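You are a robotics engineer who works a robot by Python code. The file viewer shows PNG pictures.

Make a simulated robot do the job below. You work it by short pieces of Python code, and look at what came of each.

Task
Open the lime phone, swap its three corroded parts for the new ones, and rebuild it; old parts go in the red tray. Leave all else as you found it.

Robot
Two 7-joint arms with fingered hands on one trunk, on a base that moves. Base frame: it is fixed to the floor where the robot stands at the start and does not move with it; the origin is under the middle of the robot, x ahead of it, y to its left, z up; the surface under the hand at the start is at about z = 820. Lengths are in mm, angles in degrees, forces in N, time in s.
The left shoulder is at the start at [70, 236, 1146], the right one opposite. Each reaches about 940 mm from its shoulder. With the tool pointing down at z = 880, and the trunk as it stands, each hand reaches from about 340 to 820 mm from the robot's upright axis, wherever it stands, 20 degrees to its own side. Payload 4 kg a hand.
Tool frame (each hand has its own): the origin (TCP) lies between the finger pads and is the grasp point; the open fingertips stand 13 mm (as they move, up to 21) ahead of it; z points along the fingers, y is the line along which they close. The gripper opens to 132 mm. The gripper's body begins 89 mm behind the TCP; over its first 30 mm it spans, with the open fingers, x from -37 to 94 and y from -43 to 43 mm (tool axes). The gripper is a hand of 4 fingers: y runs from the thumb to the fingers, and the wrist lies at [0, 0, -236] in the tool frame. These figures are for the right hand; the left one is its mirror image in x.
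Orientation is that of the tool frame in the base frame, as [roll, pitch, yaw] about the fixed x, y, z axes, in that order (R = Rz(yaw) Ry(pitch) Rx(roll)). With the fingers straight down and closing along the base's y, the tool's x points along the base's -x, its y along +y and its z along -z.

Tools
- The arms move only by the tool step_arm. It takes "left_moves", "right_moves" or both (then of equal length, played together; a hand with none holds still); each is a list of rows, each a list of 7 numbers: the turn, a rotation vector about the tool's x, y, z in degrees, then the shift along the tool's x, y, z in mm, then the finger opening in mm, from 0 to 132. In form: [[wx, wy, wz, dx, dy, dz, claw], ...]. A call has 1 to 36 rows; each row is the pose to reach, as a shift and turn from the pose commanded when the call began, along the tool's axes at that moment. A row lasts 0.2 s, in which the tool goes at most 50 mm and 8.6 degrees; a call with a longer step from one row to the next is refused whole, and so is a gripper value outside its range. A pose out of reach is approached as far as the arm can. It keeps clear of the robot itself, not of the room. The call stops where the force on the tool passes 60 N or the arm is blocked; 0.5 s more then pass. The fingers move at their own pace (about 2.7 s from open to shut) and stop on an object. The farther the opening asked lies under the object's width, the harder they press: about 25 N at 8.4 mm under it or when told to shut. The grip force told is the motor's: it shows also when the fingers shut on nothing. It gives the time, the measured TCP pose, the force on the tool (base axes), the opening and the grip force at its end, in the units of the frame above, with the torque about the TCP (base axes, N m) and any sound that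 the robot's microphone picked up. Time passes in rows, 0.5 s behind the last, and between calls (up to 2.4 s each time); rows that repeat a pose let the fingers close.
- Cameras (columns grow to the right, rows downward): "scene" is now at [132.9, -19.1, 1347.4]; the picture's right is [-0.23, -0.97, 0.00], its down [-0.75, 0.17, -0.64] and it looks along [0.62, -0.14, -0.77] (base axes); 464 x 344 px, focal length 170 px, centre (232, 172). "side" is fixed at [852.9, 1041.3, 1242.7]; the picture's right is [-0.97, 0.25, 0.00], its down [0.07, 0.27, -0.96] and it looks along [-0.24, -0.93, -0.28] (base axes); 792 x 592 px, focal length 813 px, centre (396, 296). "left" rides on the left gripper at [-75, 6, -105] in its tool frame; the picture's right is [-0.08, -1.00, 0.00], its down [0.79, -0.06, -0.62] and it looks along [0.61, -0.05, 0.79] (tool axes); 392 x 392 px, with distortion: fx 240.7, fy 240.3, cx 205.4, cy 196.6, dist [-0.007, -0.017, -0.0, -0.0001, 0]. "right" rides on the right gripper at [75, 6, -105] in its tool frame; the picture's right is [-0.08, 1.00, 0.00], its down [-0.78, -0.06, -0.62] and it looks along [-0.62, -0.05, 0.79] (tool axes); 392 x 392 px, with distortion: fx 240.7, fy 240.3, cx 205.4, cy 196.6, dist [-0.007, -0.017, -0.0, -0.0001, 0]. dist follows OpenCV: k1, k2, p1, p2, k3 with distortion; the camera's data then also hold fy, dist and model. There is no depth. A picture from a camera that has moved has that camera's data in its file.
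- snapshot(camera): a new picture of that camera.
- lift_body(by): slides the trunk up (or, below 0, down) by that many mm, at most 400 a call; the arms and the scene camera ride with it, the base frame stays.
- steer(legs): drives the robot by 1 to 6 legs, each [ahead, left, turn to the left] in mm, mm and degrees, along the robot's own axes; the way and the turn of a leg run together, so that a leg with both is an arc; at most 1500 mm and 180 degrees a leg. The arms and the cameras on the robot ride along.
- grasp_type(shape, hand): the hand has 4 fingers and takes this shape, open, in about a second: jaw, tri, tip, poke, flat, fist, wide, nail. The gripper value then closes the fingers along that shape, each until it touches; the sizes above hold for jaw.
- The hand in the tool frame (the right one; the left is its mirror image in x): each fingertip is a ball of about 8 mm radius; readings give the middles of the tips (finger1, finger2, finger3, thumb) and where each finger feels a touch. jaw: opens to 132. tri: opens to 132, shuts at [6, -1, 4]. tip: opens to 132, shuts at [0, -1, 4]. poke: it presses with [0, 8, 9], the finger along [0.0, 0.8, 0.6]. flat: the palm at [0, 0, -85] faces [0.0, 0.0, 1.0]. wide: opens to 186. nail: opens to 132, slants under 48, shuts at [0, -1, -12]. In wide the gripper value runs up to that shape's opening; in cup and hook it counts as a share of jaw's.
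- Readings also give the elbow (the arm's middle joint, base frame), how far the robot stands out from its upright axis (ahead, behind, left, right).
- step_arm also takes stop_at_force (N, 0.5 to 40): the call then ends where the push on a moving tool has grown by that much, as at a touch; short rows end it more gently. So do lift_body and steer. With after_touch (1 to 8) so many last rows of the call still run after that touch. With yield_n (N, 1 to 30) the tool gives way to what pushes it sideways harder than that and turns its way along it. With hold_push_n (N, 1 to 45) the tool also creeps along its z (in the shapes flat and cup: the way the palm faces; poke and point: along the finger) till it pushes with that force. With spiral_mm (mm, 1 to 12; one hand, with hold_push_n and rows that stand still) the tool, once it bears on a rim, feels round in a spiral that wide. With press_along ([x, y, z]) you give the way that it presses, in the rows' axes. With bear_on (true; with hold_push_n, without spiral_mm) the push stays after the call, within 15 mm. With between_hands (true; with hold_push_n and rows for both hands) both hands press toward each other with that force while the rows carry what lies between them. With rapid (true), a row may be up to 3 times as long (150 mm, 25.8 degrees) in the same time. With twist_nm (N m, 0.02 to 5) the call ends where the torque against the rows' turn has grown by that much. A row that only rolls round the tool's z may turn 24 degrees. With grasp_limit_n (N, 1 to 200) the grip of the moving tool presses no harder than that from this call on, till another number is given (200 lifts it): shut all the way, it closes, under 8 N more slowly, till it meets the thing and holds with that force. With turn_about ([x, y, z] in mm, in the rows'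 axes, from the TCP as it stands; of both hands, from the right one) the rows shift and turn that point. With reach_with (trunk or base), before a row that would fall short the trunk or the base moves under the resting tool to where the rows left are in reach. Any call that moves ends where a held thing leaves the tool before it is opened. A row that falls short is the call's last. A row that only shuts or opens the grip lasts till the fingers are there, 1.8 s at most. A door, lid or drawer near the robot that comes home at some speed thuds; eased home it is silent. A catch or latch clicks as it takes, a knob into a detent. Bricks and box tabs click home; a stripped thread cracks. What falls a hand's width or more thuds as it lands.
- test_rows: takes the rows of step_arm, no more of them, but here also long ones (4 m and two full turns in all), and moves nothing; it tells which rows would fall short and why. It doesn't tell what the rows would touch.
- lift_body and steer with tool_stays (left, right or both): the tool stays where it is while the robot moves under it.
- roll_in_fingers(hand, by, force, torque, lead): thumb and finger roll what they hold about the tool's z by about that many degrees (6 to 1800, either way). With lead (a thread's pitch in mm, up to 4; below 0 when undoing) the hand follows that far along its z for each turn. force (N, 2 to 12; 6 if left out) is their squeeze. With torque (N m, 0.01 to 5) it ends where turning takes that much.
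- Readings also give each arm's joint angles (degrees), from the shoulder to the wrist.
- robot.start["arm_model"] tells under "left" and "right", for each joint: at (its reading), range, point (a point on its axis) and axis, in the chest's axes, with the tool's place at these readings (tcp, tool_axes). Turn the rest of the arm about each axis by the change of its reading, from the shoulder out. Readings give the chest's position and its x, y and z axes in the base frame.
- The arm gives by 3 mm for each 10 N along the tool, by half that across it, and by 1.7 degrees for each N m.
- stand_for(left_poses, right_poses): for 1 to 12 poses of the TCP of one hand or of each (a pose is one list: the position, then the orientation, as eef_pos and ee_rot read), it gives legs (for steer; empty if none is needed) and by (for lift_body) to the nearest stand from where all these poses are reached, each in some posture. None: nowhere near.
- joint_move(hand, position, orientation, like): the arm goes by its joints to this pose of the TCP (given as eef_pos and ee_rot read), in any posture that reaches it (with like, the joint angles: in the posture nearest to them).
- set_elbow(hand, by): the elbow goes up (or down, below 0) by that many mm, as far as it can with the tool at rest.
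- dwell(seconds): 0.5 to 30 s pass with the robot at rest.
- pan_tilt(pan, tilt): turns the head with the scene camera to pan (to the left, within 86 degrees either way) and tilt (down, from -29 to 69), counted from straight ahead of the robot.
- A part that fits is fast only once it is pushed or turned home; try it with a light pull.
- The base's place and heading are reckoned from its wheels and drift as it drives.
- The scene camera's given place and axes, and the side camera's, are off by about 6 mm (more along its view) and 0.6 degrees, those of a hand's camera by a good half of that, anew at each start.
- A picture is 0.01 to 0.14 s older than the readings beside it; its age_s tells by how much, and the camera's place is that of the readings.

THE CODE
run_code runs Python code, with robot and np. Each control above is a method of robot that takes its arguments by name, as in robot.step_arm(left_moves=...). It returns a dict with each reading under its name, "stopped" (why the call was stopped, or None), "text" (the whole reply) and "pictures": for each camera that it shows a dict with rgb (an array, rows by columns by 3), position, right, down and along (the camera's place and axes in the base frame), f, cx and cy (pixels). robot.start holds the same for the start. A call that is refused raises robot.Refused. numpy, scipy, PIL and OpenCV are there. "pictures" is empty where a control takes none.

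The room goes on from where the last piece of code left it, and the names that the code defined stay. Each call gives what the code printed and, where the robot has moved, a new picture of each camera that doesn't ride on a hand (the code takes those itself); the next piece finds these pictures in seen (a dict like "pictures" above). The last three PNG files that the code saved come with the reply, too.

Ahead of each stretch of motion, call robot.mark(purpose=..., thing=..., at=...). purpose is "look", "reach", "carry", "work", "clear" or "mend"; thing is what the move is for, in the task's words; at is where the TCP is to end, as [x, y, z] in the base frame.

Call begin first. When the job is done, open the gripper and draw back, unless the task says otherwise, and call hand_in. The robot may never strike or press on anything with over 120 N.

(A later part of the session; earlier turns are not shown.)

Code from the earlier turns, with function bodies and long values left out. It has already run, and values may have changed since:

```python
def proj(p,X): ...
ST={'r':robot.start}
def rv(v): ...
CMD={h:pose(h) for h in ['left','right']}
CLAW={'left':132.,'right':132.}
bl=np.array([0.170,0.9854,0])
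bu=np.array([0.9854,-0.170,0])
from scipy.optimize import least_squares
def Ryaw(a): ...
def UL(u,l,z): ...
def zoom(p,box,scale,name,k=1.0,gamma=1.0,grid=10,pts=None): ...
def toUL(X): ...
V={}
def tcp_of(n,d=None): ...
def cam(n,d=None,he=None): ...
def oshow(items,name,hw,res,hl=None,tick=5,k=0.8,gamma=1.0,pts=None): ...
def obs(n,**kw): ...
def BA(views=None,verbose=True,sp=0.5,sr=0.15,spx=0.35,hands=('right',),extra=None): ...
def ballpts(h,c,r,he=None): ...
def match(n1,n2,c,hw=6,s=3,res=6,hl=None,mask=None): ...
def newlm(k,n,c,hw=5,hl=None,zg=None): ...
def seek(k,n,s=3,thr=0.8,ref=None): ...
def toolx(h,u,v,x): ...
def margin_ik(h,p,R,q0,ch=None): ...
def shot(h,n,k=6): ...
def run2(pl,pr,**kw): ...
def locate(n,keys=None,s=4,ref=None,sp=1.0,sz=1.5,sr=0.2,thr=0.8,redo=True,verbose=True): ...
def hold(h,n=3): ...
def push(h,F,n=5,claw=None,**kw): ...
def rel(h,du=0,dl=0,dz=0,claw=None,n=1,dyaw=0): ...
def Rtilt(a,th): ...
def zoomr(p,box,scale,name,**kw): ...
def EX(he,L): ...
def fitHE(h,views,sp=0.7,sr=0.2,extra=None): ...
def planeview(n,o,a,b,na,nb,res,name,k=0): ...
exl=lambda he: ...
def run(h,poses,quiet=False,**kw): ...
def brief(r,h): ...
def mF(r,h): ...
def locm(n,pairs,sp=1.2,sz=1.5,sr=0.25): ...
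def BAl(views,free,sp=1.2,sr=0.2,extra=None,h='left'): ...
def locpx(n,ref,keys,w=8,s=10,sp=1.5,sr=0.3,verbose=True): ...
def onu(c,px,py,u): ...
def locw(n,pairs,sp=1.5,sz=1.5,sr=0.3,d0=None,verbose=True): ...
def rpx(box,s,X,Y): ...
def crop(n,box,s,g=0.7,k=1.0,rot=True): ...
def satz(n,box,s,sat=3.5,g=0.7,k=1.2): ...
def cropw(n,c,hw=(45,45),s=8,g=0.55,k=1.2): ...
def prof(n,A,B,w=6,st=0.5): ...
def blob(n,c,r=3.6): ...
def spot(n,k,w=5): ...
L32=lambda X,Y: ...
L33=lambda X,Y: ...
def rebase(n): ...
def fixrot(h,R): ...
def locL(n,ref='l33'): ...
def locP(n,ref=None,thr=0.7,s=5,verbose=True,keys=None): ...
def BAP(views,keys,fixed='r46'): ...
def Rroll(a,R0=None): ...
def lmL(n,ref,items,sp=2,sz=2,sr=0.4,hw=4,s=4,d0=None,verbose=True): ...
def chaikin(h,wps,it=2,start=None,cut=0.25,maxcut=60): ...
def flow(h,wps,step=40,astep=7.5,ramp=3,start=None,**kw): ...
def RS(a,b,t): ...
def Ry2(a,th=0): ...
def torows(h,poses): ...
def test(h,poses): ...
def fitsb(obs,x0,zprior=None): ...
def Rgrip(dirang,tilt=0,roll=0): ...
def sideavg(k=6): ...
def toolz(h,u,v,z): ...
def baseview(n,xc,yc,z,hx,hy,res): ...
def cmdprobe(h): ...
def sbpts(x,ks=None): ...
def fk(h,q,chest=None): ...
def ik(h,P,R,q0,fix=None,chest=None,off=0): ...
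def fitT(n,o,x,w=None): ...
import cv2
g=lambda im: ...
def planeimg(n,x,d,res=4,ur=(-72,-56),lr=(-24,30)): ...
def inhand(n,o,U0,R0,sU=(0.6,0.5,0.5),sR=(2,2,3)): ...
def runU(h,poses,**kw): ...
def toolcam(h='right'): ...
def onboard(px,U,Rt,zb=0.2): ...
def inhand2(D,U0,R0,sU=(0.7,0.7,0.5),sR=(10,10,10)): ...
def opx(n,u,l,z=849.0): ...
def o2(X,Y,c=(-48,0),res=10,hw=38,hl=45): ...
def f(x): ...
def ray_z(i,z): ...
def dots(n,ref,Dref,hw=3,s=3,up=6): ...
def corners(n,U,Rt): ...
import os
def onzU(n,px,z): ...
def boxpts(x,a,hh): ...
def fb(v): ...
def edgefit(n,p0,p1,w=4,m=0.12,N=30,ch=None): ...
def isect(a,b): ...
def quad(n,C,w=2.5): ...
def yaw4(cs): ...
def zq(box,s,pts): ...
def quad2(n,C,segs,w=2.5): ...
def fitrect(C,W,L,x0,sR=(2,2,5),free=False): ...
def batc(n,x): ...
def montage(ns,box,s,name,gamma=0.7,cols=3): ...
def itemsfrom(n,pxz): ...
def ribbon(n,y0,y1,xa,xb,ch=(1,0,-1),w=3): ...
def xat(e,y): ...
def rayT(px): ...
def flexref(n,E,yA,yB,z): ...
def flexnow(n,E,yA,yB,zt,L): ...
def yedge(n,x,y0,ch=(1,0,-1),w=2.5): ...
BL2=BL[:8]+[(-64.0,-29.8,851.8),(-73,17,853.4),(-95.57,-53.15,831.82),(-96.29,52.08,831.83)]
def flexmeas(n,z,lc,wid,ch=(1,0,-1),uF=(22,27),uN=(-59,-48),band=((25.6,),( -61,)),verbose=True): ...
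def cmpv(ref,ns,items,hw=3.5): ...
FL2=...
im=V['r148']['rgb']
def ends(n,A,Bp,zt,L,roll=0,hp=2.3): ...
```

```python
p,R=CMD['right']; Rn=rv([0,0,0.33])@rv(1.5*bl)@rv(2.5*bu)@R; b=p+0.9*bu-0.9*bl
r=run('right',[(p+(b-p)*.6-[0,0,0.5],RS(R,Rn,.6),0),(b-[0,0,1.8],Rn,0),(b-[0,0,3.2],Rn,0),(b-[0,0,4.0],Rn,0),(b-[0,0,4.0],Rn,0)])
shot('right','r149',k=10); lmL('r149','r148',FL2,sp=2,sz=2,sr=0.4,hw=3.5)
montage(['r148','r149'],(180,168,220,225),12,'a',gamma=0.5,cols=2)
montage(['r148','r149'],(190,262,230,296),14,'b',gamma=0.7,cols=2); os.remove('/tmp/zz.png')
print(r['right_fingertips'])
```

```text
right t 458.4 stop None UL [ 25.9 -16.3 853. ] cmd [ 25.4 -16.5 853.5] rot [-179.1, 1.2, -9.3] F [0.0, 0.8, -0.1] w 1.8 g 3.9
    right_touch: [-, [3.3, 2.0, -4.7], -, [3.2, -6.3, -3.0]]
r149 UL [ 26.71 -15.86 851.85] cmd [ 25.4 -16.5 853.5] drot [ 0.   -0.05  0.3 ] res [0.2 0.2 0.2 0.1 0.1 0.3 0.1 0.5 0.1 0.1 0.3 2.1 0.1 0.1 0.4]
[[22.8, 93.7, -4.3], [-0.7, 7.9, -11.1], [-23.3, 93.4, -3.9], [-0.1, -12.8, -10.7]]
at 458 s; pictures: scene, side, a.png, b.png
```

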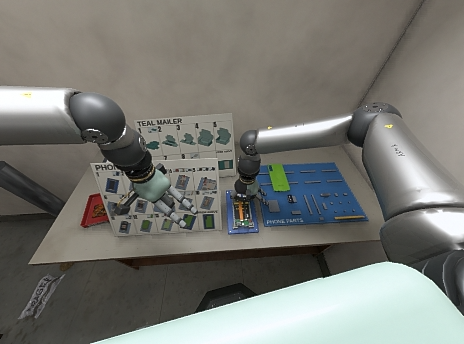

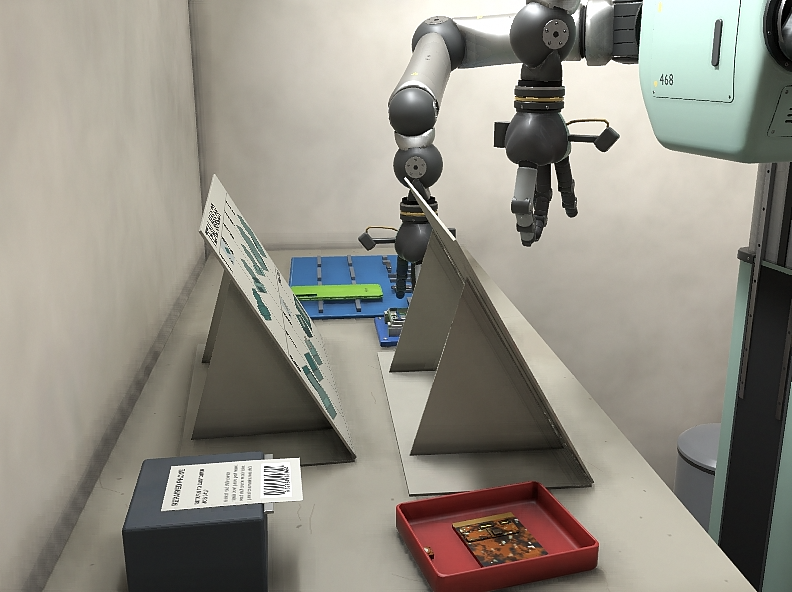

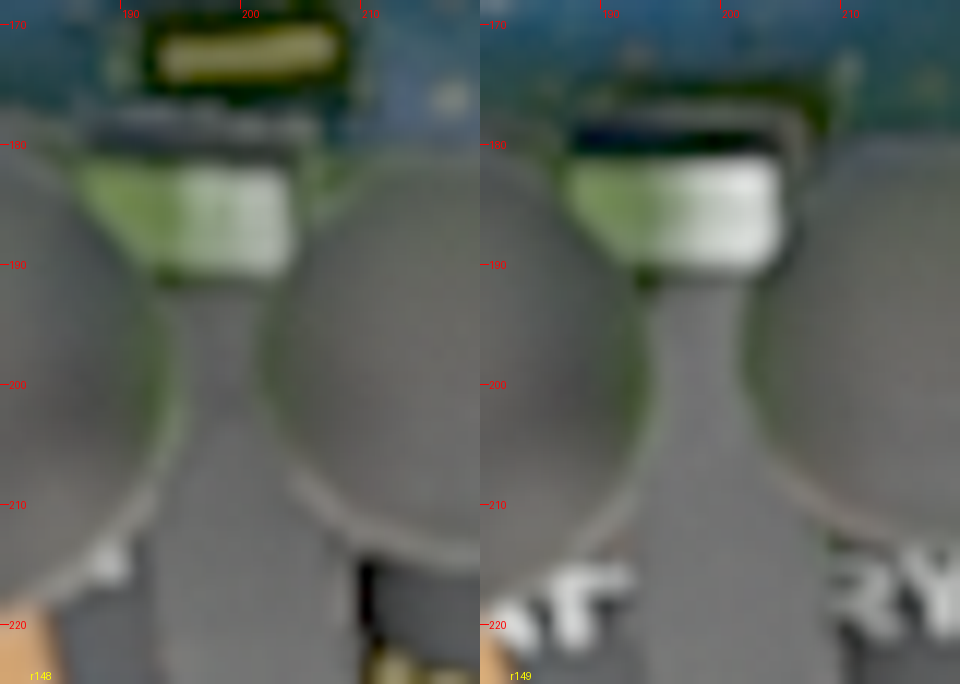

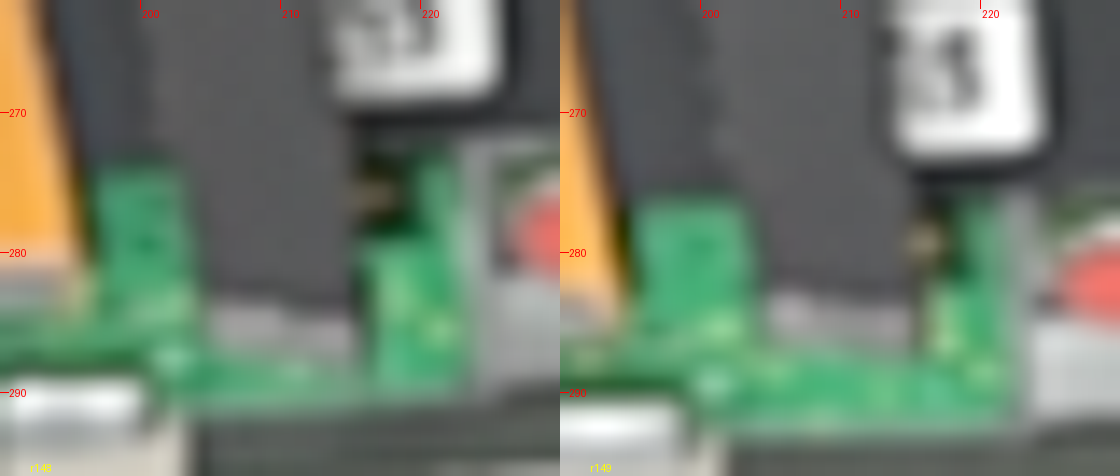

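```python
a,b=ends('r149',(198.0,190.5),(209.9,283.5),-4.9,85.5,roll=11)
def nearO(n,z=853.6):
    c=cam(n); P=lambda u,l:proj(c,UL(u,l,z))[0]; ls=[]
    for sg in (1,-1):
        e=edgefit(n,P(-59,3.3+sg*6.25),P(-45,3.3+sg*6.25),2.6,m=0.0,N=10,ch=(1,0,-1)); ls.append(onzU(n,(e[0]+e[1])/2,z)[1])
    e=edgefit(n,P(-61.2,7),P(-61.2,-0.5),2.2,m=0.0,N=10,ch=(1,0,-1)); print(n,'orange near l %.2f w %.2f band %.2f'%(np.mean(ls),ls[0]-ls[1],onzU(n,(e[0]+e[1])/2,z)[0]))
for n in ('r55','r145','r148','r149'): nearO(n)
oshow([('r145',(-58,-12,850.9)),('r149',(-58,-12,850.9))],'b',14,14,hl=18,gamma=0.7)
oshow([('r145',(30,-12,850.9)),('r148',(30,-12,850.9)),('r149',(30,-12,850.9))],'a',12,12,hl=15,gamma=0.6)
```

```text
r149 tool [-0.69 -1.74 -4.9 ] [-86.12  -2.14  -1.58] UL [ 26.13 -14.21 856.79] [-59.36 -14.83 855.64] bottom l -14.65 -15.27
r55 orange near l 3.28 w 12.45 band -61.08
r145 orange near l 3.30 w 12.62 band -61.35
r148 orange near l 3.26 w 12.72 band -61.28
r149 orange near l 3.12 w 12.72 band -61.13
at 458 s; pictures: b.png, a.png
```

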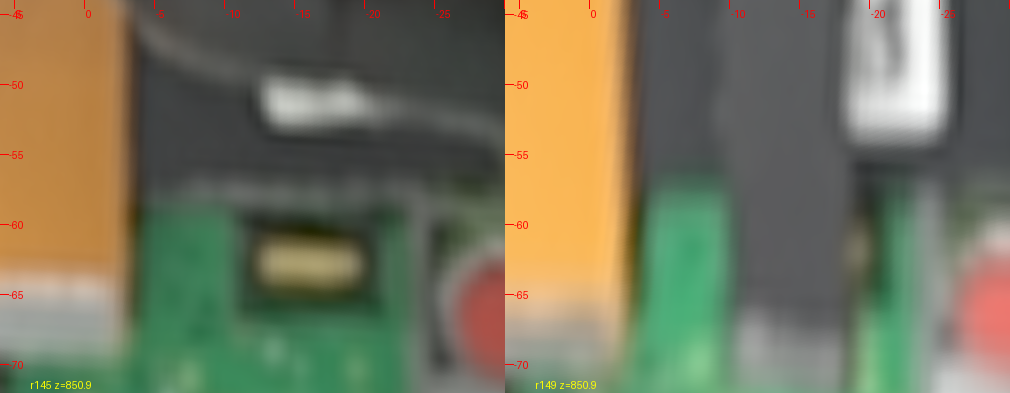

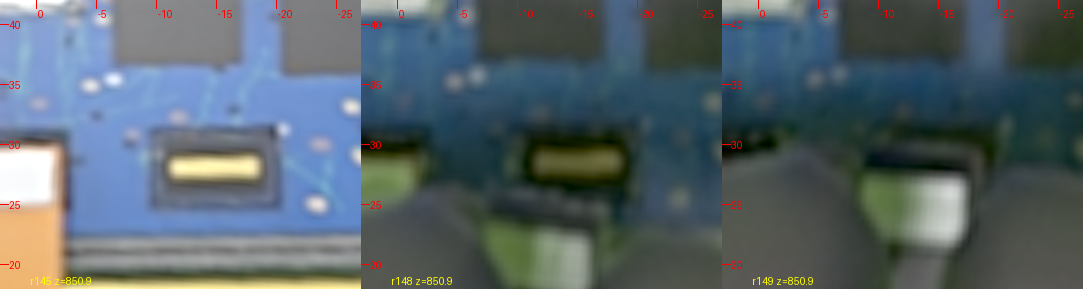

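```python
p,R=CMD['right']; Rn=rv([0,0,0.35])@R; b=p-0.8*bu-0.05*bl
r=run('right',[(b-[0,0,0.3],Rn,0),(b-[0,0,0.9],Rn,0),(b-[0,0,1.4],Rn,0),(b-[0,0,1.4],Rn,0),(b-[0,0,1.4],Rn,0)])
shot('right','r150',k=10); lmL('r150','r149',FL2,sp=2,sz=2,sr=0.4,hw=3.5); nearO('r150')
montage(['r149','r150'],(180,168,220,225),12,'a',gamma=0.5,cols=2)
montage(['r149','r150'],(190,262,230,296),14,'b',gamma=0.7,cols=2); os.remove('/tmp/zz.png')
print(r['right_fingertips'])
```

```text
right t 459.5 stop None UL [ 24.6 -16.9 851.6] cmd [ 24.6 -16.5 852.1] rot [-179.1, 1.3, -8.8] F [0.1, 0.9, -1.1] w 2.0 g 3.5
    left_mean force: [-0.14, 0.09, 0.1] | right_mean force: [-0.36, 0.16, -0.17] | right_touch: [-, [2.4, 2.5, -2.7], -, [2.5, -6.0, -3.3]]
r150 UL [ 25.57 -16.12 851.35] cmd [ 24.6  -16.55 852.1 ] drot [ 0.45 -0.26  0.4 ] res [0.2 0.1 0.3 0.5 0.4 0.3 0.2 0.7 0.4 0.2 0.5 2.  1.2 1.2 2. ]
r150 orange near l 3.06 w 12.70 band -61.24
[[22.8, 93.7, -4.3], [0.0, 9.1, -9.4], [-23.3, 93.4, -3.9], [0.0, -12.4, -12.0]]
at 460 s; pictures: scene, side, a.png, b.png
```

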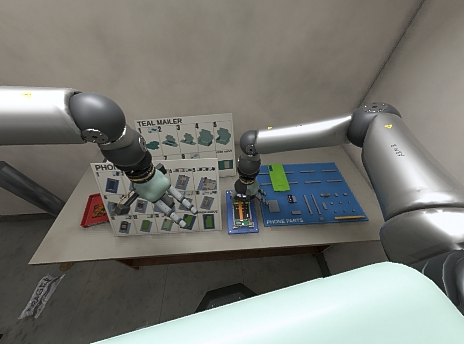

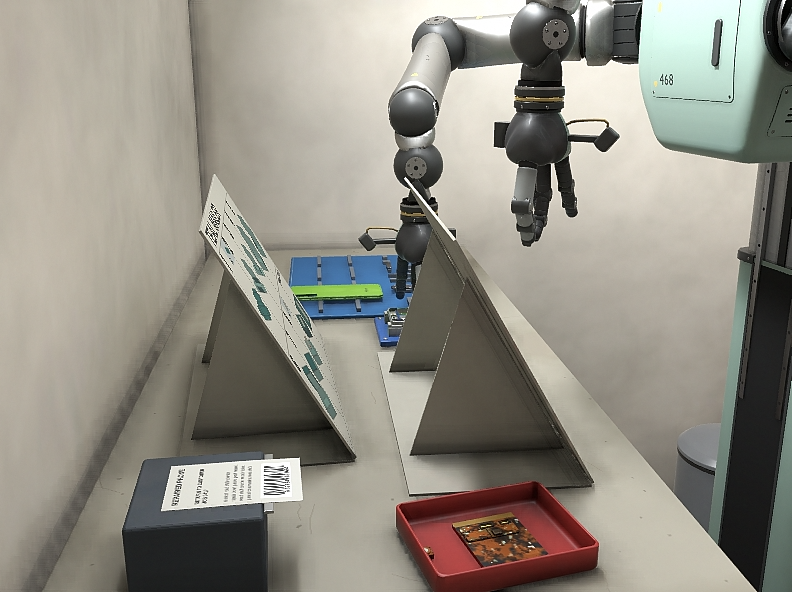

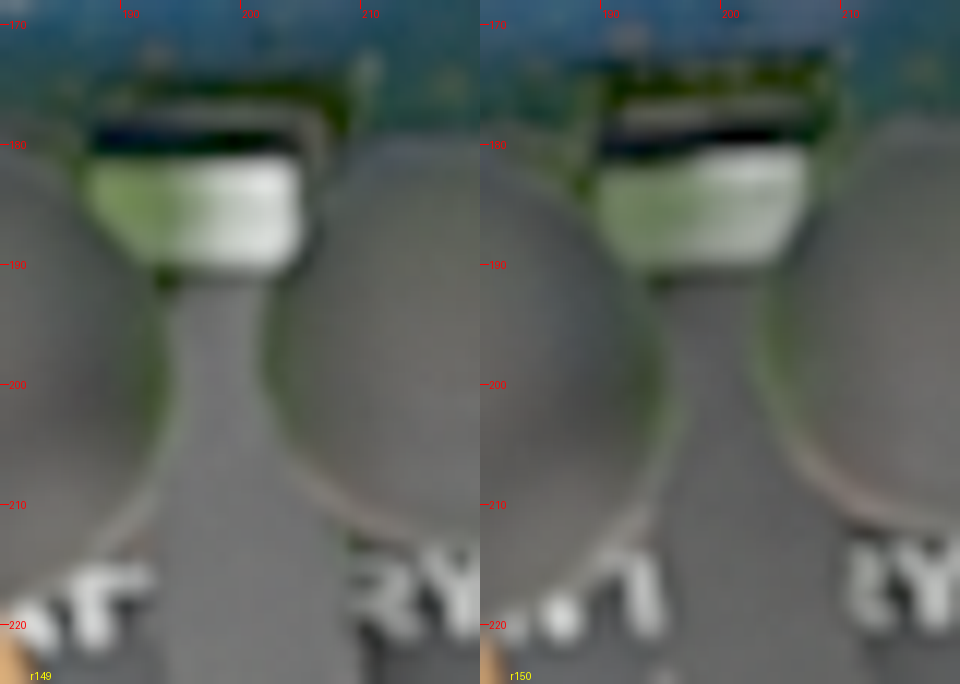

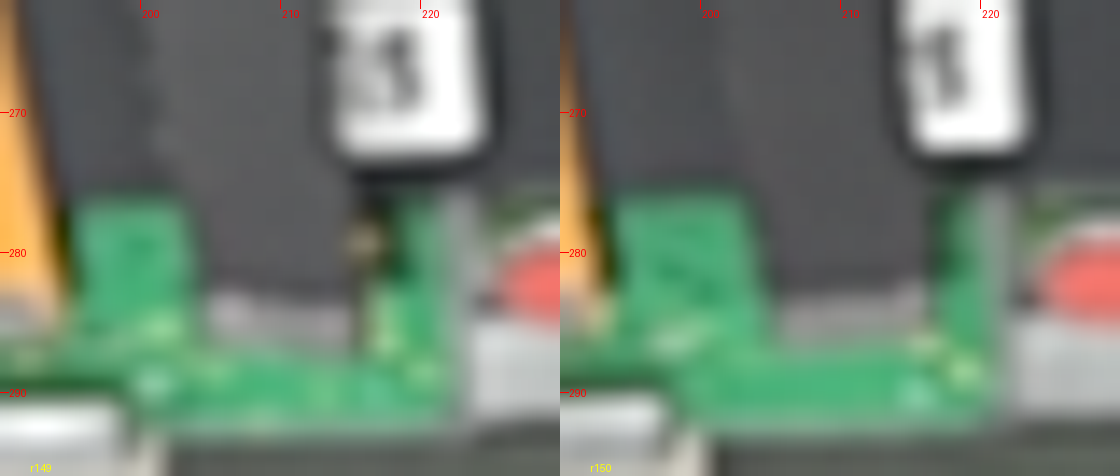

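```python
a,b=ends('r150',(199.4,190.1),(210.9,282.8),-4.8,85.5,roll=0)
oshow([('r145',(-58,-12,850.9)),('r150',(-58,-12,850.9))],'b',14,14,hl=18,gamma=0.7)
oshow([('r145',(30,-12,850.9)),('r72',(30,-12,850.9)),('r150',(30,-12,850.9))],'a',12,12,hl=15,gamma=0.6)
```

```text
r150 tool [-0.57 -1.05 -4.8 ] [-85.99  -1.41  -1.14] UL [ 25.09 -15.21 856.19] [-60.38 -16.51 854.48] bottom l -15.21 -16.51
at 460 s; pictures: b.png, a.png
```

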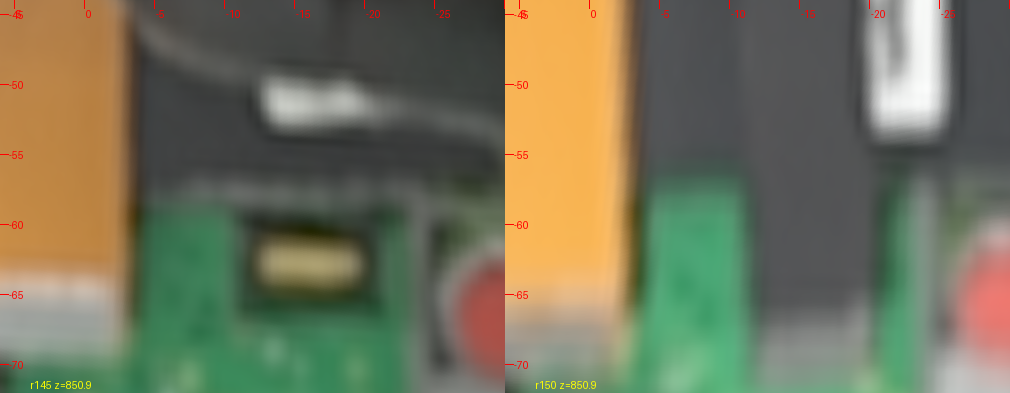

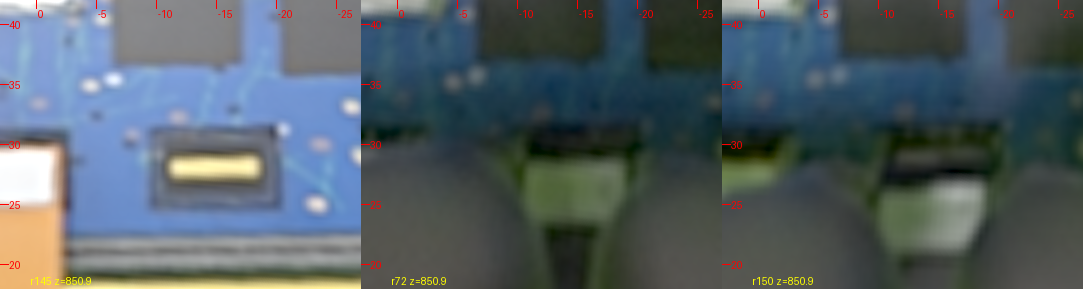

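```python
p,R=CMD['right']; b=p+0.35*bu+0.65*bl
r=run('right',[(b-[0,0,0.3],R,0),(b-[0,0,1.1],R,0),(b-[0,0,1.1],R,0),(b-[0,0,1.1],R,0)])
shot('right','r151',k=10); lmL('r151','r149',FL2,sp=2,sz=2,sr=0.4,hw=3.5); nearO('r151')
def trk(n,ref,pt,hw=(7,5),s=3,up=8):
    A=cv2.resize(V[ref]['rgb'],None,fx=up,fy=up,interpolation=cv2.INTER_CUBIC); Bm=cv2.resize(V[n]['rgb'],None,fx=up,fy=up,interpolation=cv2.INTER_CUBIC)
    X,Y=int(round(pt[0]*up)),int(round(pt[1]*up)); hx,hy=int(hw[0]*up),int(hw[1]*up); S=s*up
    m=cv2.matchTemplate(Bm[Y-hy-S:Y+hy+S,X-hx-S:X+hx+S],A[Y-hy:Y+hy,X-hx:X+hx],cv2.TM_CCOEFF_NORMED); _,mx,_,(a,b)=cv2.minMaxLoc(m)
    return np.array([(a-S)/up,(b-S)/up]),mx
dA,m1=trk('r151','r150',(198.5,185.5),(9,6)); dB,m2=trk('r151','r150',(210.9,284),(7,3)); print(dA,m1,dB,m2)
a,b=ends('r151',np.array((199.4,190.1))+dA,np.array((210.9,282.8))+dB,-4.8,85.5)
montage(['r150','r151'],(180,168,230,296),8,'a',gamma=0.55,cols=2); os.remove('/tmp/zz.png')
print(r['right_fingertips'])
```

```text
right t 460.4 stop None UL [ 25.3 -15.7 851. ] cmd [ 24.9 -15.9 851. ] rot [-179.1, 1.3, -8.8] F [-1.0, 0.6, 0.4] w 2.0 g 3.8
    left_mean force: [0.28, 0.13, 0.42] | right_mean force: [-0.75, 0.07, -0.35] | right_touch: [-, [2.4, 3.0, -4.0], -, [3.4, -6.1, -3.0]]
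r151 UL [ 26.39 -15.9  850.15] cmd [ 24.95 -15.9  851.  ] drot [ 0.43 -0.25  0.42] res [0.3 0.3 0.4 0.5 0.3 0.6 0.3 0.3 0.4 0.1 0.3 1.2 0.8 1.2 1.8]
r151 orange near l 3.05 w 12.73 band -61.07
[0.12 0.  ] 0.9955496788024902 [-0.12  1.12] 0.9827225804328918
r151 tool [-0.58 -0.99 -4.8 ] [-86.03  -1.51  -2.01] UL [ 25.9  -15.04 854.99] [-59.58 -16.25 854.17] bottom l -15.04 -16.25
[[22.8, 93.7, -4.3], [0.0, 9.1, -9.4], [-23.3, 93.4, -3.9], [0.0, -12.4, -12.0]]
at 460 s; pictures: scene, side, a.png
```

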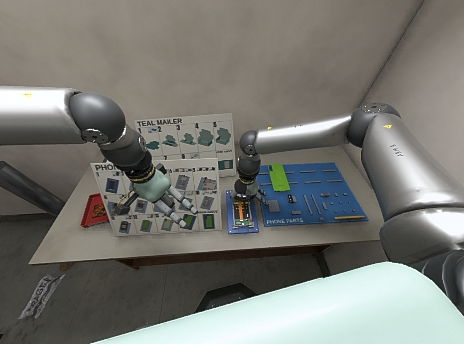

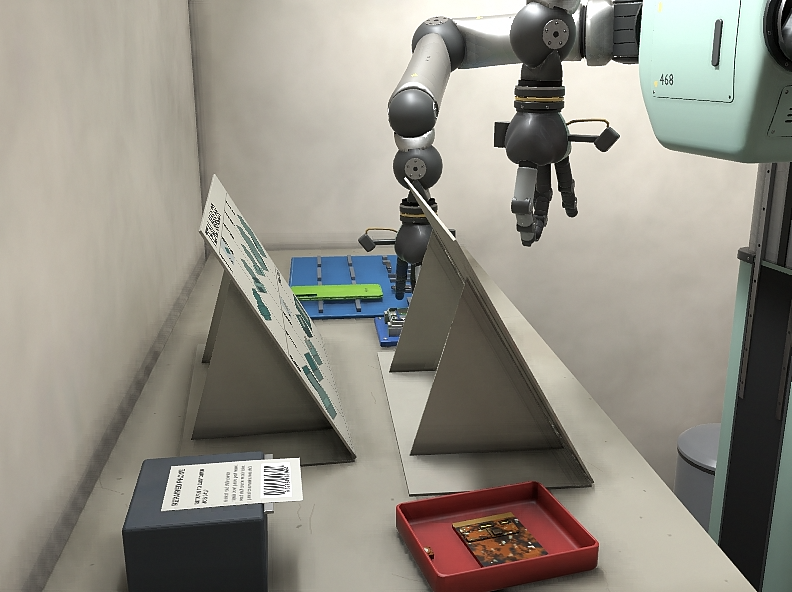

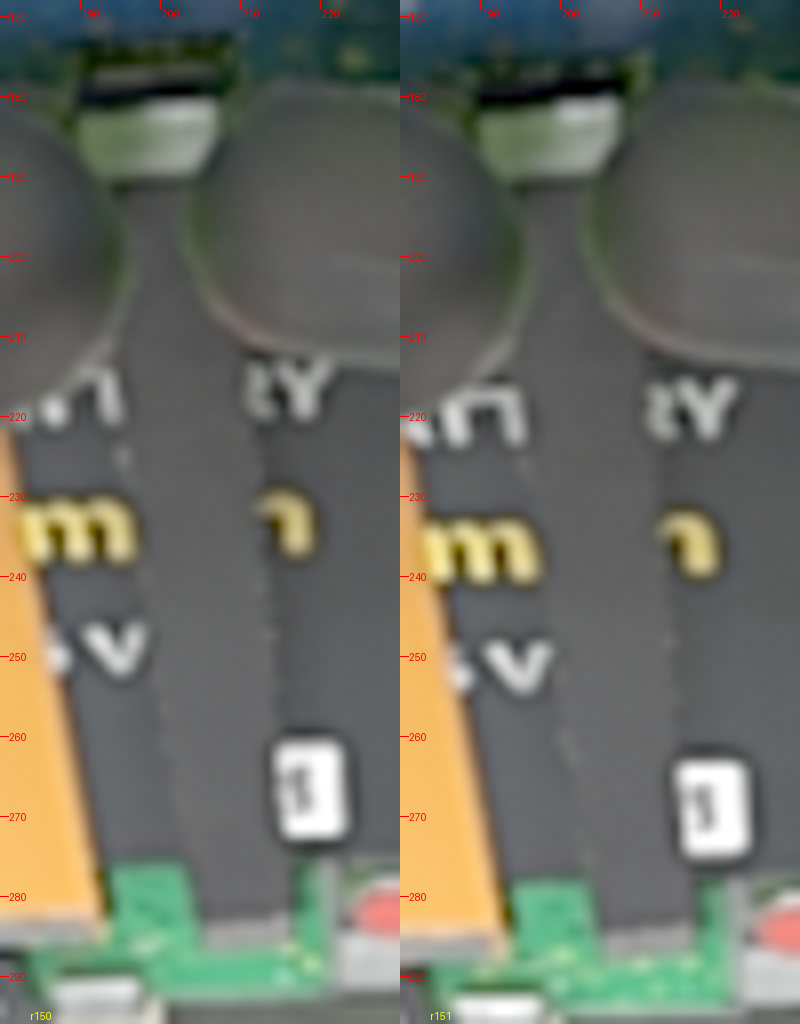

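```python
p,R=CMD['right']; b=p-0.4*bu+0.45*bl-[0,0,0.25]
r=run('right',[(b,R,0)]*3)
shot('right','r152',k=10); lmL('r152','r149',FL2,sp=2,sz=2,sr=0.4,hw=3.5); nearO('r152')
dA,m1=trk('r152','r150',(198.5,185.5),(9,6)); dB,m2=trk('r152','r150',(210.9,284),(7,3)); print(dA,m1,dB,m2)
a,b=ends('r152',np.array((199.4,190.1))+dA,np.array((210.9,282.8))+dB,-4.8,85.5)
```

```text
right t 461.1 stop None UL [ 25.2 -15.4 850.7] cmd [ 24.5 -15.4 850.8] rot [-179.1, 1.3, -8.8] F [-0.9, -0.3, 0.6] w 1.6 g 4.3
    left_mean force: [-0.28, -0.31, -0.29] | right_mean force: [-0.71, 0.01, 0.67] | right_touch: [-, [2.6, 2.8, -2.6], -, [2.9, -7.4, -2.1]]
r152 UL [ 26.27 -15.63 849.85] cmd [ 24.55 -15.45 850.75] drot [ 0.62 -0.18  0.33] res [0.3 0.4 0.4 0.6 0.4 0.4 0.4 0.4 0.4 0.2 0.3 2.3 0.4 1.1 2. ]
r152 orange near l 3.24 w 12.72 band -61.56
[ 0.   -0.12] 0.9895092248916626 [0.25 1.25] 0.9720436930656433
r152 tool [-0.5  -1.04 -4.8 ] [-85.96  -1.24  -2.17] UL [ 25.87 -14.73 854.69] [-59.61 -16.13 854.17] bottom l -14.73 -16.13
at 461 s; pictures: scene, side
```

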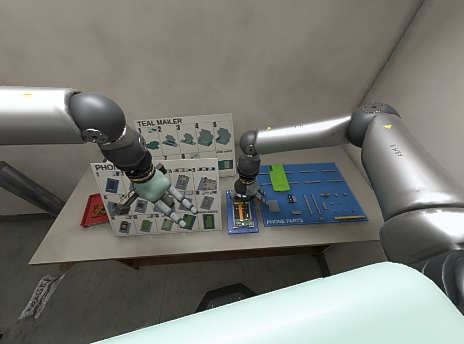

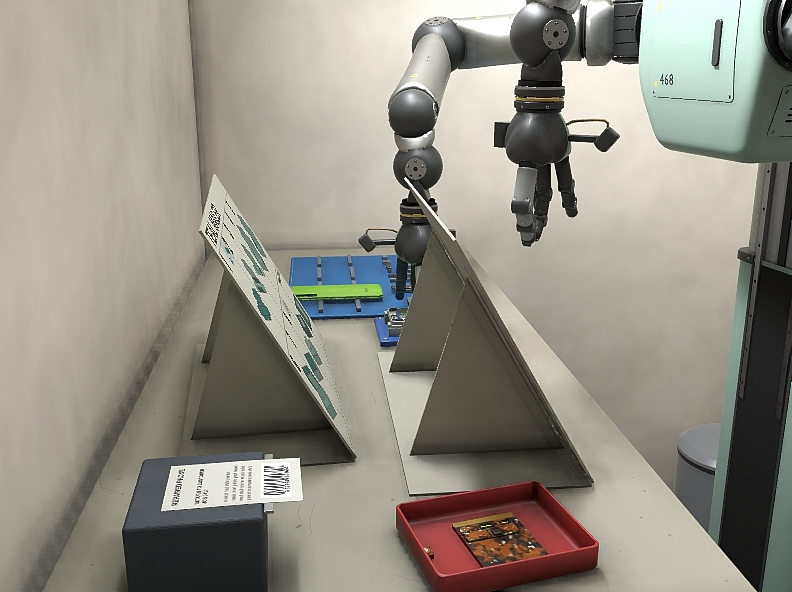

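```python
p,R=CMD['right']; Rn=rv([0,0,-0.25])@R; b=p-0.5*bu+[0,0,0.3]; OFFR=p-tcp_of('r152')[0]; OFFR[2]=0
RPf=rv(0.5*bu)@Ryaw(180.3)
robot.mark(purpose='work',thing='black flex cable',at=[float(x) for x in UL(-17.5,-4.8,849.3)])
rows=[(b,Rn,0),(b,Rn,0),(b,Rn,0),(b,Rn,6),(b+[0,0,2],Rn,7),(b+[0,0,6],Rn,7)]; CLAW['right']=7
P1=UL(-17.5,-15.1+10.3,0)+np.array([-1.3*bu+0.1*bl])[0]
rows+=flow('right',[(b+[0,0,10],Rn,7),(P1+[0,0,860.5],RPf,5),(P1+[0,0,855.5],RPf,5)],step=12,ramp=2,start=(rows[-1][0],Rn))
r=run('right',rows,grasp_limit_n=20)
shot('right','r153',k=10); zoom('r153',(130,60,290,260),5,'a',gamma=0.7)
lmL('r153','r144',BL2,sp=2,sz=2,sr=0.4,hw=3.5); print(r['right_fingertips']); flexmeas('r153',853.6,(4.0,3.4),12.5)
oshow([('r153',(28,-12,854.6)),('r55',(28,-12,853.4))],'b',10,16,hl=14,gamma=0.7)
oshow([('r153',(-60,-12,854.6)),('r55',(-60,-12,853.4))],'c',10,16,hl=14,gamma=0.7)
```

```text
right t 464.4 stop None UL [-17.5  -4.8 854.6] cmd [-18.8  -4.7 855.5] rot [-179.7, -0.4, -9.4] F [0.1, 0.4, 0.0] w 5.4 g 0.1
r153 UL [-18.23  -4.76 854.41] cmd [-18.8  -4.7 855.5] drot [0.73 0.23 0.18] res [0.3 0.4 0.1 0.3 0.2 0.3 0.8 0.2 0.1 3.1 2.3]
[[22.3, 102.4, -12.3], [0.4, 10.4, -11.1], [-22.4, 102.8, -13.3], [0.0, -12.4, -12.0]]
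r153 z 853.6 far l 3.84 w 12.68 | near l 3.46 w 12.74 | band far 25.48 near -62.04
at 464 s; pictures: scene, side, a.png, b.png, c.png
```

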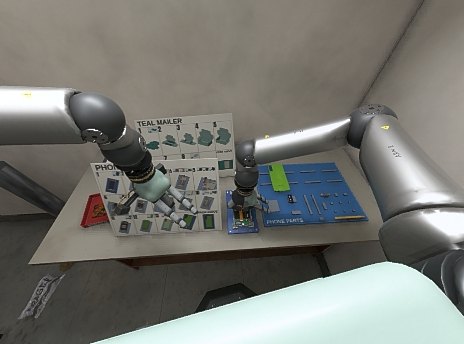

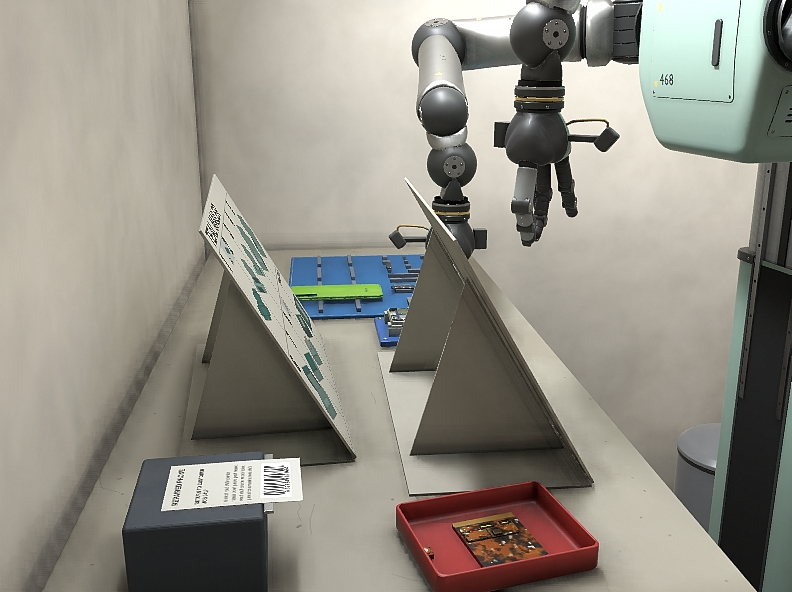

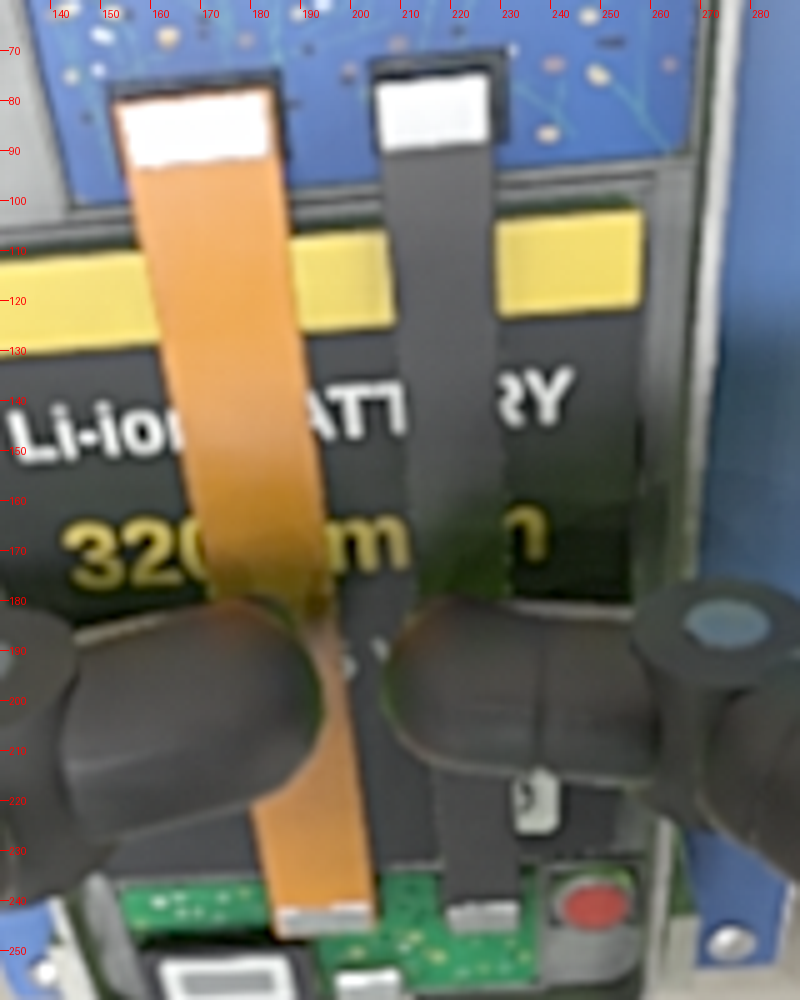

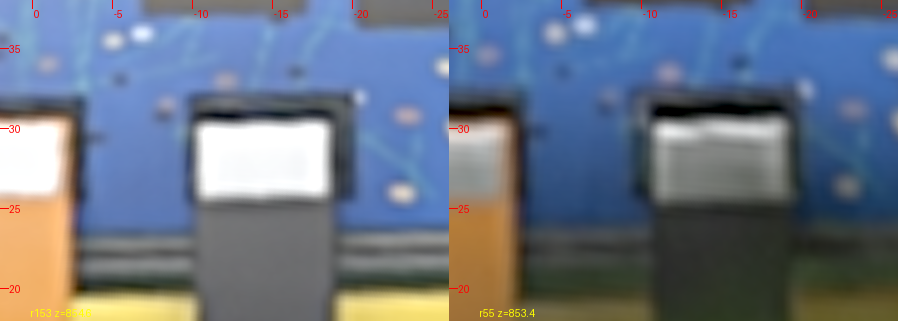

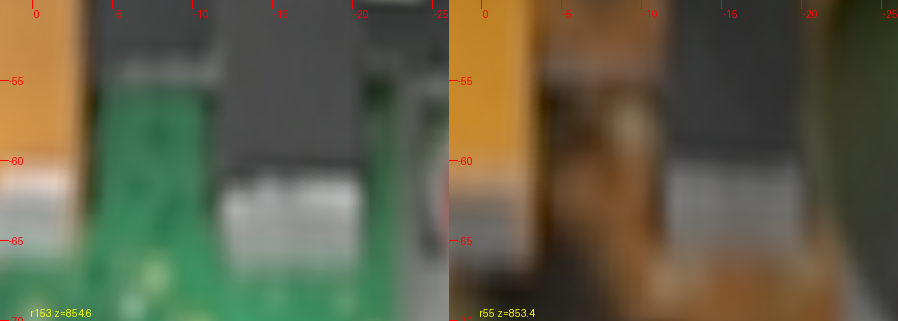

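```python
oshow([('r153',(-18,-6,853.8))],'/tmp/a',56,8,hl=24,gamma=0.7)
zoom(V['r153'] if False else 'r153',(0,0,392,392),2.4,'/tmp/b',gamma=0.75) if False else None
print(toUL(tcp_of('r153')[0]), V['r153']['d'])
print(ST['r']['right_fingertips'])
```

```text
[-18.23  -4.76 854.41] [ 0.55 -0.15 -1.09  0.73  0.23  0.18]
[[22.3, 102.4, -12.3], [0.4, 10.4, -11.1], [-22.4, 102.8, -13.3], [0.0, -12.4, -12.0]]
at 464 s; pictures: a.png
```

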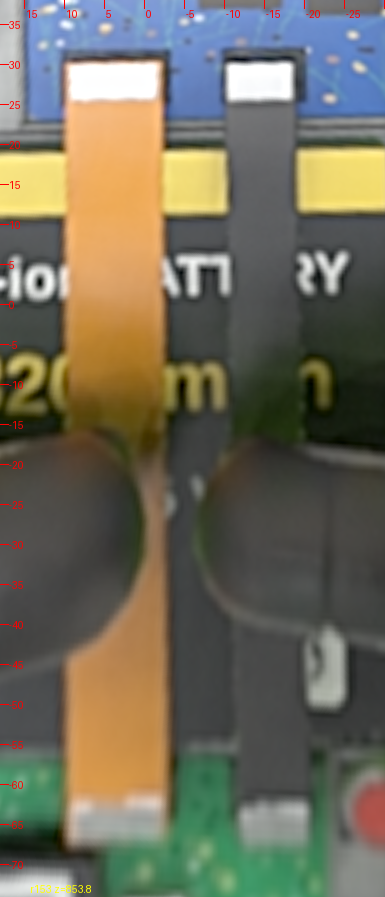

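```python
h='right'
robot.mark(purpose='work',thing='press the black flex cable home',at=[float(x) for x in UL(-18.8,-4.7,848.6)])
R=CMD[h][1]
zs=[854.4,853.4,852.5,851.7,850.9,850.1,849.3,848.6,848.6]
r=run(h,[(UL(-18.8,-4.7,z),R,5) for z in zs])
shot(h,'r154')
oshow([('r153',(-18,-6,853.8)),('r154',(-18,-6,853.6))],'/tmp/a',56,8,hl=24,gamma=0.7)
```

```text
right t 466.4 stop None UL [-18.8  -3.8 850.5] cmd [-18.8  -4.7 848.6] rot [-179.5, -0.6, -9.4] F [0.1, 0.0, 5.1] w 6.2 g 0.1
    right_touch: [-, [0.2, 11.8, -3.5], -, [0.2, -11.0, -3.1]] | heard: snap
at 466 s; pictures: scene, side, a.png
```

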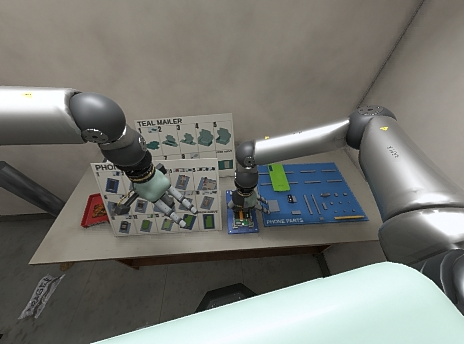

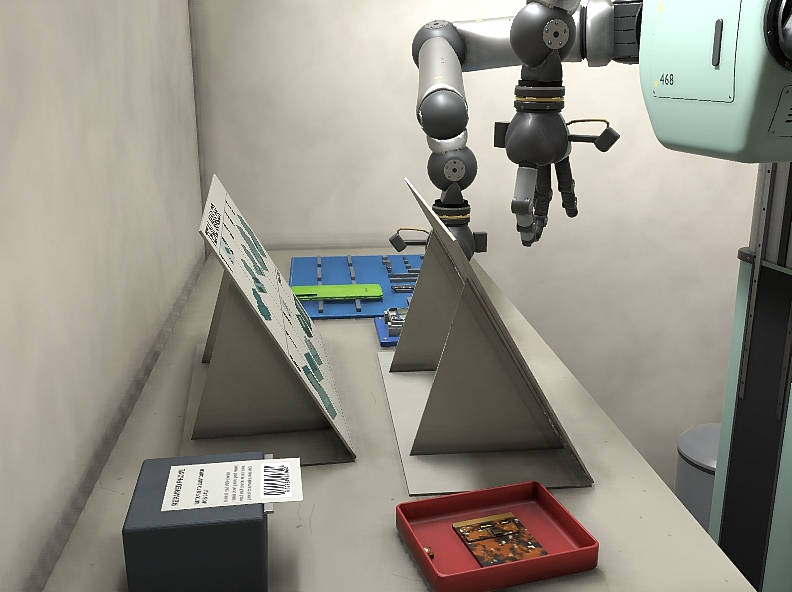

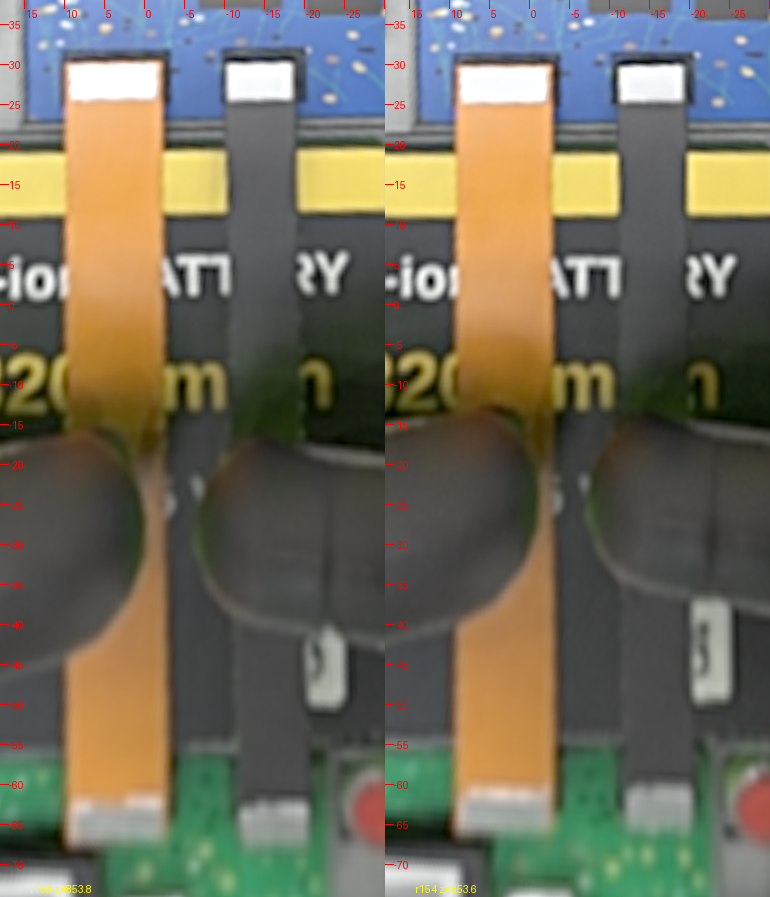

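```python
robot.mark(purpose='clear',thing='black flex cable',at=[float(x) for x in UL(-18.8,-4.7,864)])
zs=[849.6,851,853,856,860,864]
r=run(h,[(UL(-18.8,-4.7,z),R,5) for z in zs])
shot(h,'r155')
print(lmL('r155','r153',BL2))
flexmeas('r155',853.6,(4.0,3.4),12.5)
flexmeas('r155',853.6,(-14.6,-15.6),9,ch=(1,1,1))
oshow([('r153',(-18,-6,853.8)),('r155',(-18,-6,853.6))],'/tmp/a',56,8,hl=24,gamma=0.7)
```

```text
right t 468.0 stop None UL [-19.5  -4.3 864.4] cmd [-18.8  -4.7 864. ] rot [-179.8, -0.5, -9.4] F [-0.2, -1.4, 1.0] w 6.7 g 0.0
r155 UL [-18.77  -4.9  863.33] cmd [-18.8  -4.7 864. ] drot [0.1  0.05 0.21] res [0.1 0.1 0.  0.1 0.2 0.2 0.2 0.1 0.5 2.3 0.4 1.7]
[-18.77  -4.9  863.33]
r155 z 853.6 far l 3.89 w 12.78 | near l 3.36 w 12.58 | band far 25.45 near -61.68
r155 z 853.6 far l -14.53 w 8.70 | near l -15.56 w 9.25 | band far 25.75 near -61.14
at 468 s; pictures: scene, side, a.png
```

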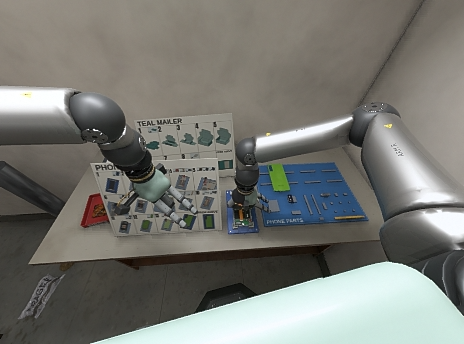

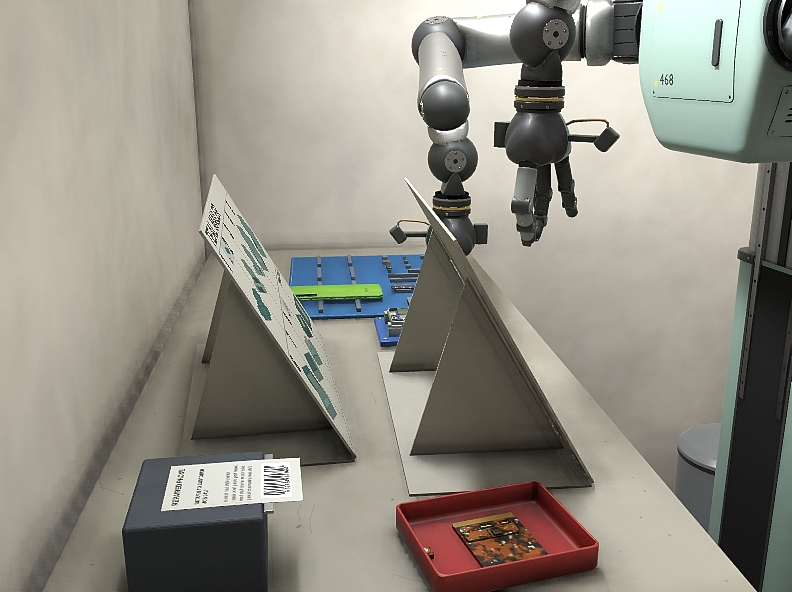

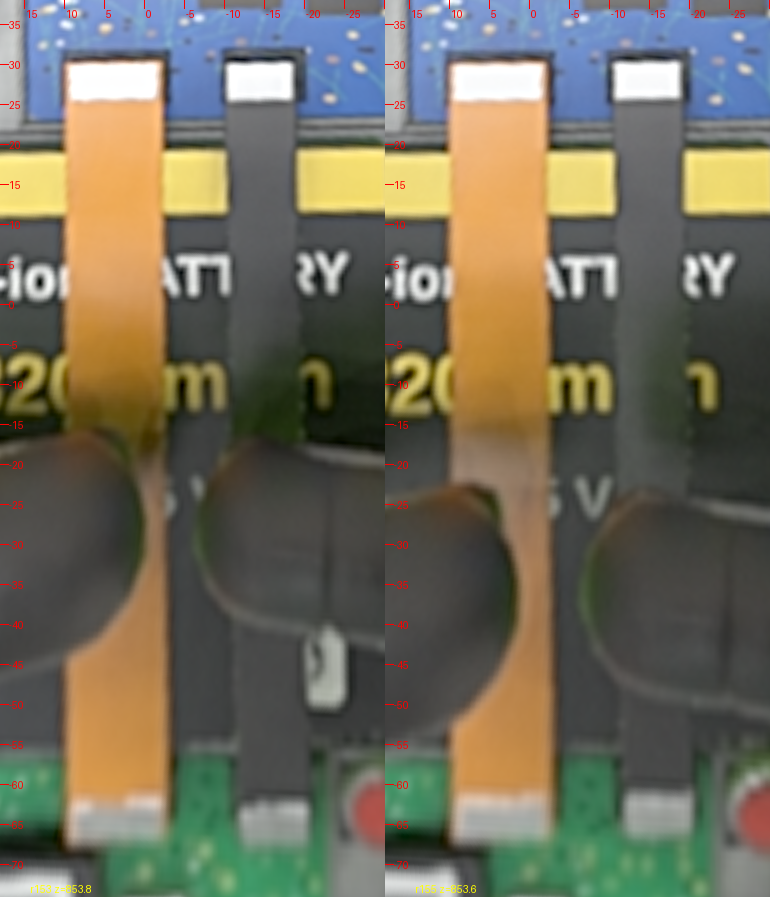

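```python
for n in ['r44','r45','r46','r47','r48','r49','r50','r51','r52','r53','r54','r55']:
    if n in V: print(n,'cmd',toUL(V[n]['cmd'][0]).round(1),'true',toUL(tcp_of(n)[0]).round(1),'d',V[n]['d'].round(2),'w',V[n].get('w_'))
montage(['r45','r47','r49','r51','r52','r53','r54'],(0,0,392,392),1,'/tmp/a',cols=4)
import os
if os.path.exists('/tmp/zz.png'): os.remove('/tmp/zz.png')
```

```text
r44 cmd [ 159.  -196.   870.4] true [ 159.  -196.   870.4] d [0. 0. 0. 0. 0. 0.] w 119.3
r45 cmd [ 34.  -4. 882.] true [ 34.5  -4.8 884.2] d [ 0.35 -0.88  2.19 -0.    0.   -0.16] w 46.7
r46 cmd [ 26.8  -6.6 856. ] true [ 27.4  -6.1 856.1] d [ 0.61  0.39  0.13  0.01 -0.01  0.02] w 39.8
r47 cmd [ 28.   -6.3 850.1] true [ 27.7  -6.9 850.7] d [-0.41 -0.49  0.61 -0.01 -0.   -0.14] w 36.6
r48 cmd [ 28.2  -5.7 849.5] true [ 27.3  -8.7 849.5] d [-1.42 -2.8   0.03 -0.04  0.02 -0.2 ] w 22.5
r49 cmd [ 27.1  -6.7 851.1] true [ 27.9  -6.8 849.9] d [ 0.71 -0.19 -1.16 -0.01  0.01 -0.03] w 22.3
r50 cmd [ 27.8  -1.  852.5] true [ 27.6  -1.9 852.4] d [-0.31 -0.85 -0.11  0.01 -0.   -0.12] w 37.5
r51 cmd [ 28.   -0.6 848.8] true [ 28.6  -1.8 849.3] d [ 0.43 -1.33  0.55 -0.01 -0.01 -0.08] w 33.6
r52 cmd [  46.5 -390.   844. ] true [  46.5 -390.   844. ] d [0. 0. 0. 0. 0. 0.] w 33.7
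r53 cmd [  48.  -390.   834.6] true [  48.  -390.   834.6] d [0. 0. 0. 0. 0. 0.] w 33.7
r54 cmd [  48.  -390.   846.6] true [  48.  -390.   846.6] d [0. 0. 0. 0. 0. 0.] w 38.7
r55 cmd [  5.    4.2 854. ] true [  4.    2.6 854.2] d [-1.26 -1.43  0.16  0.02 -0.   -0.09] w 10.5
at 468 s; pictures: a.png
```

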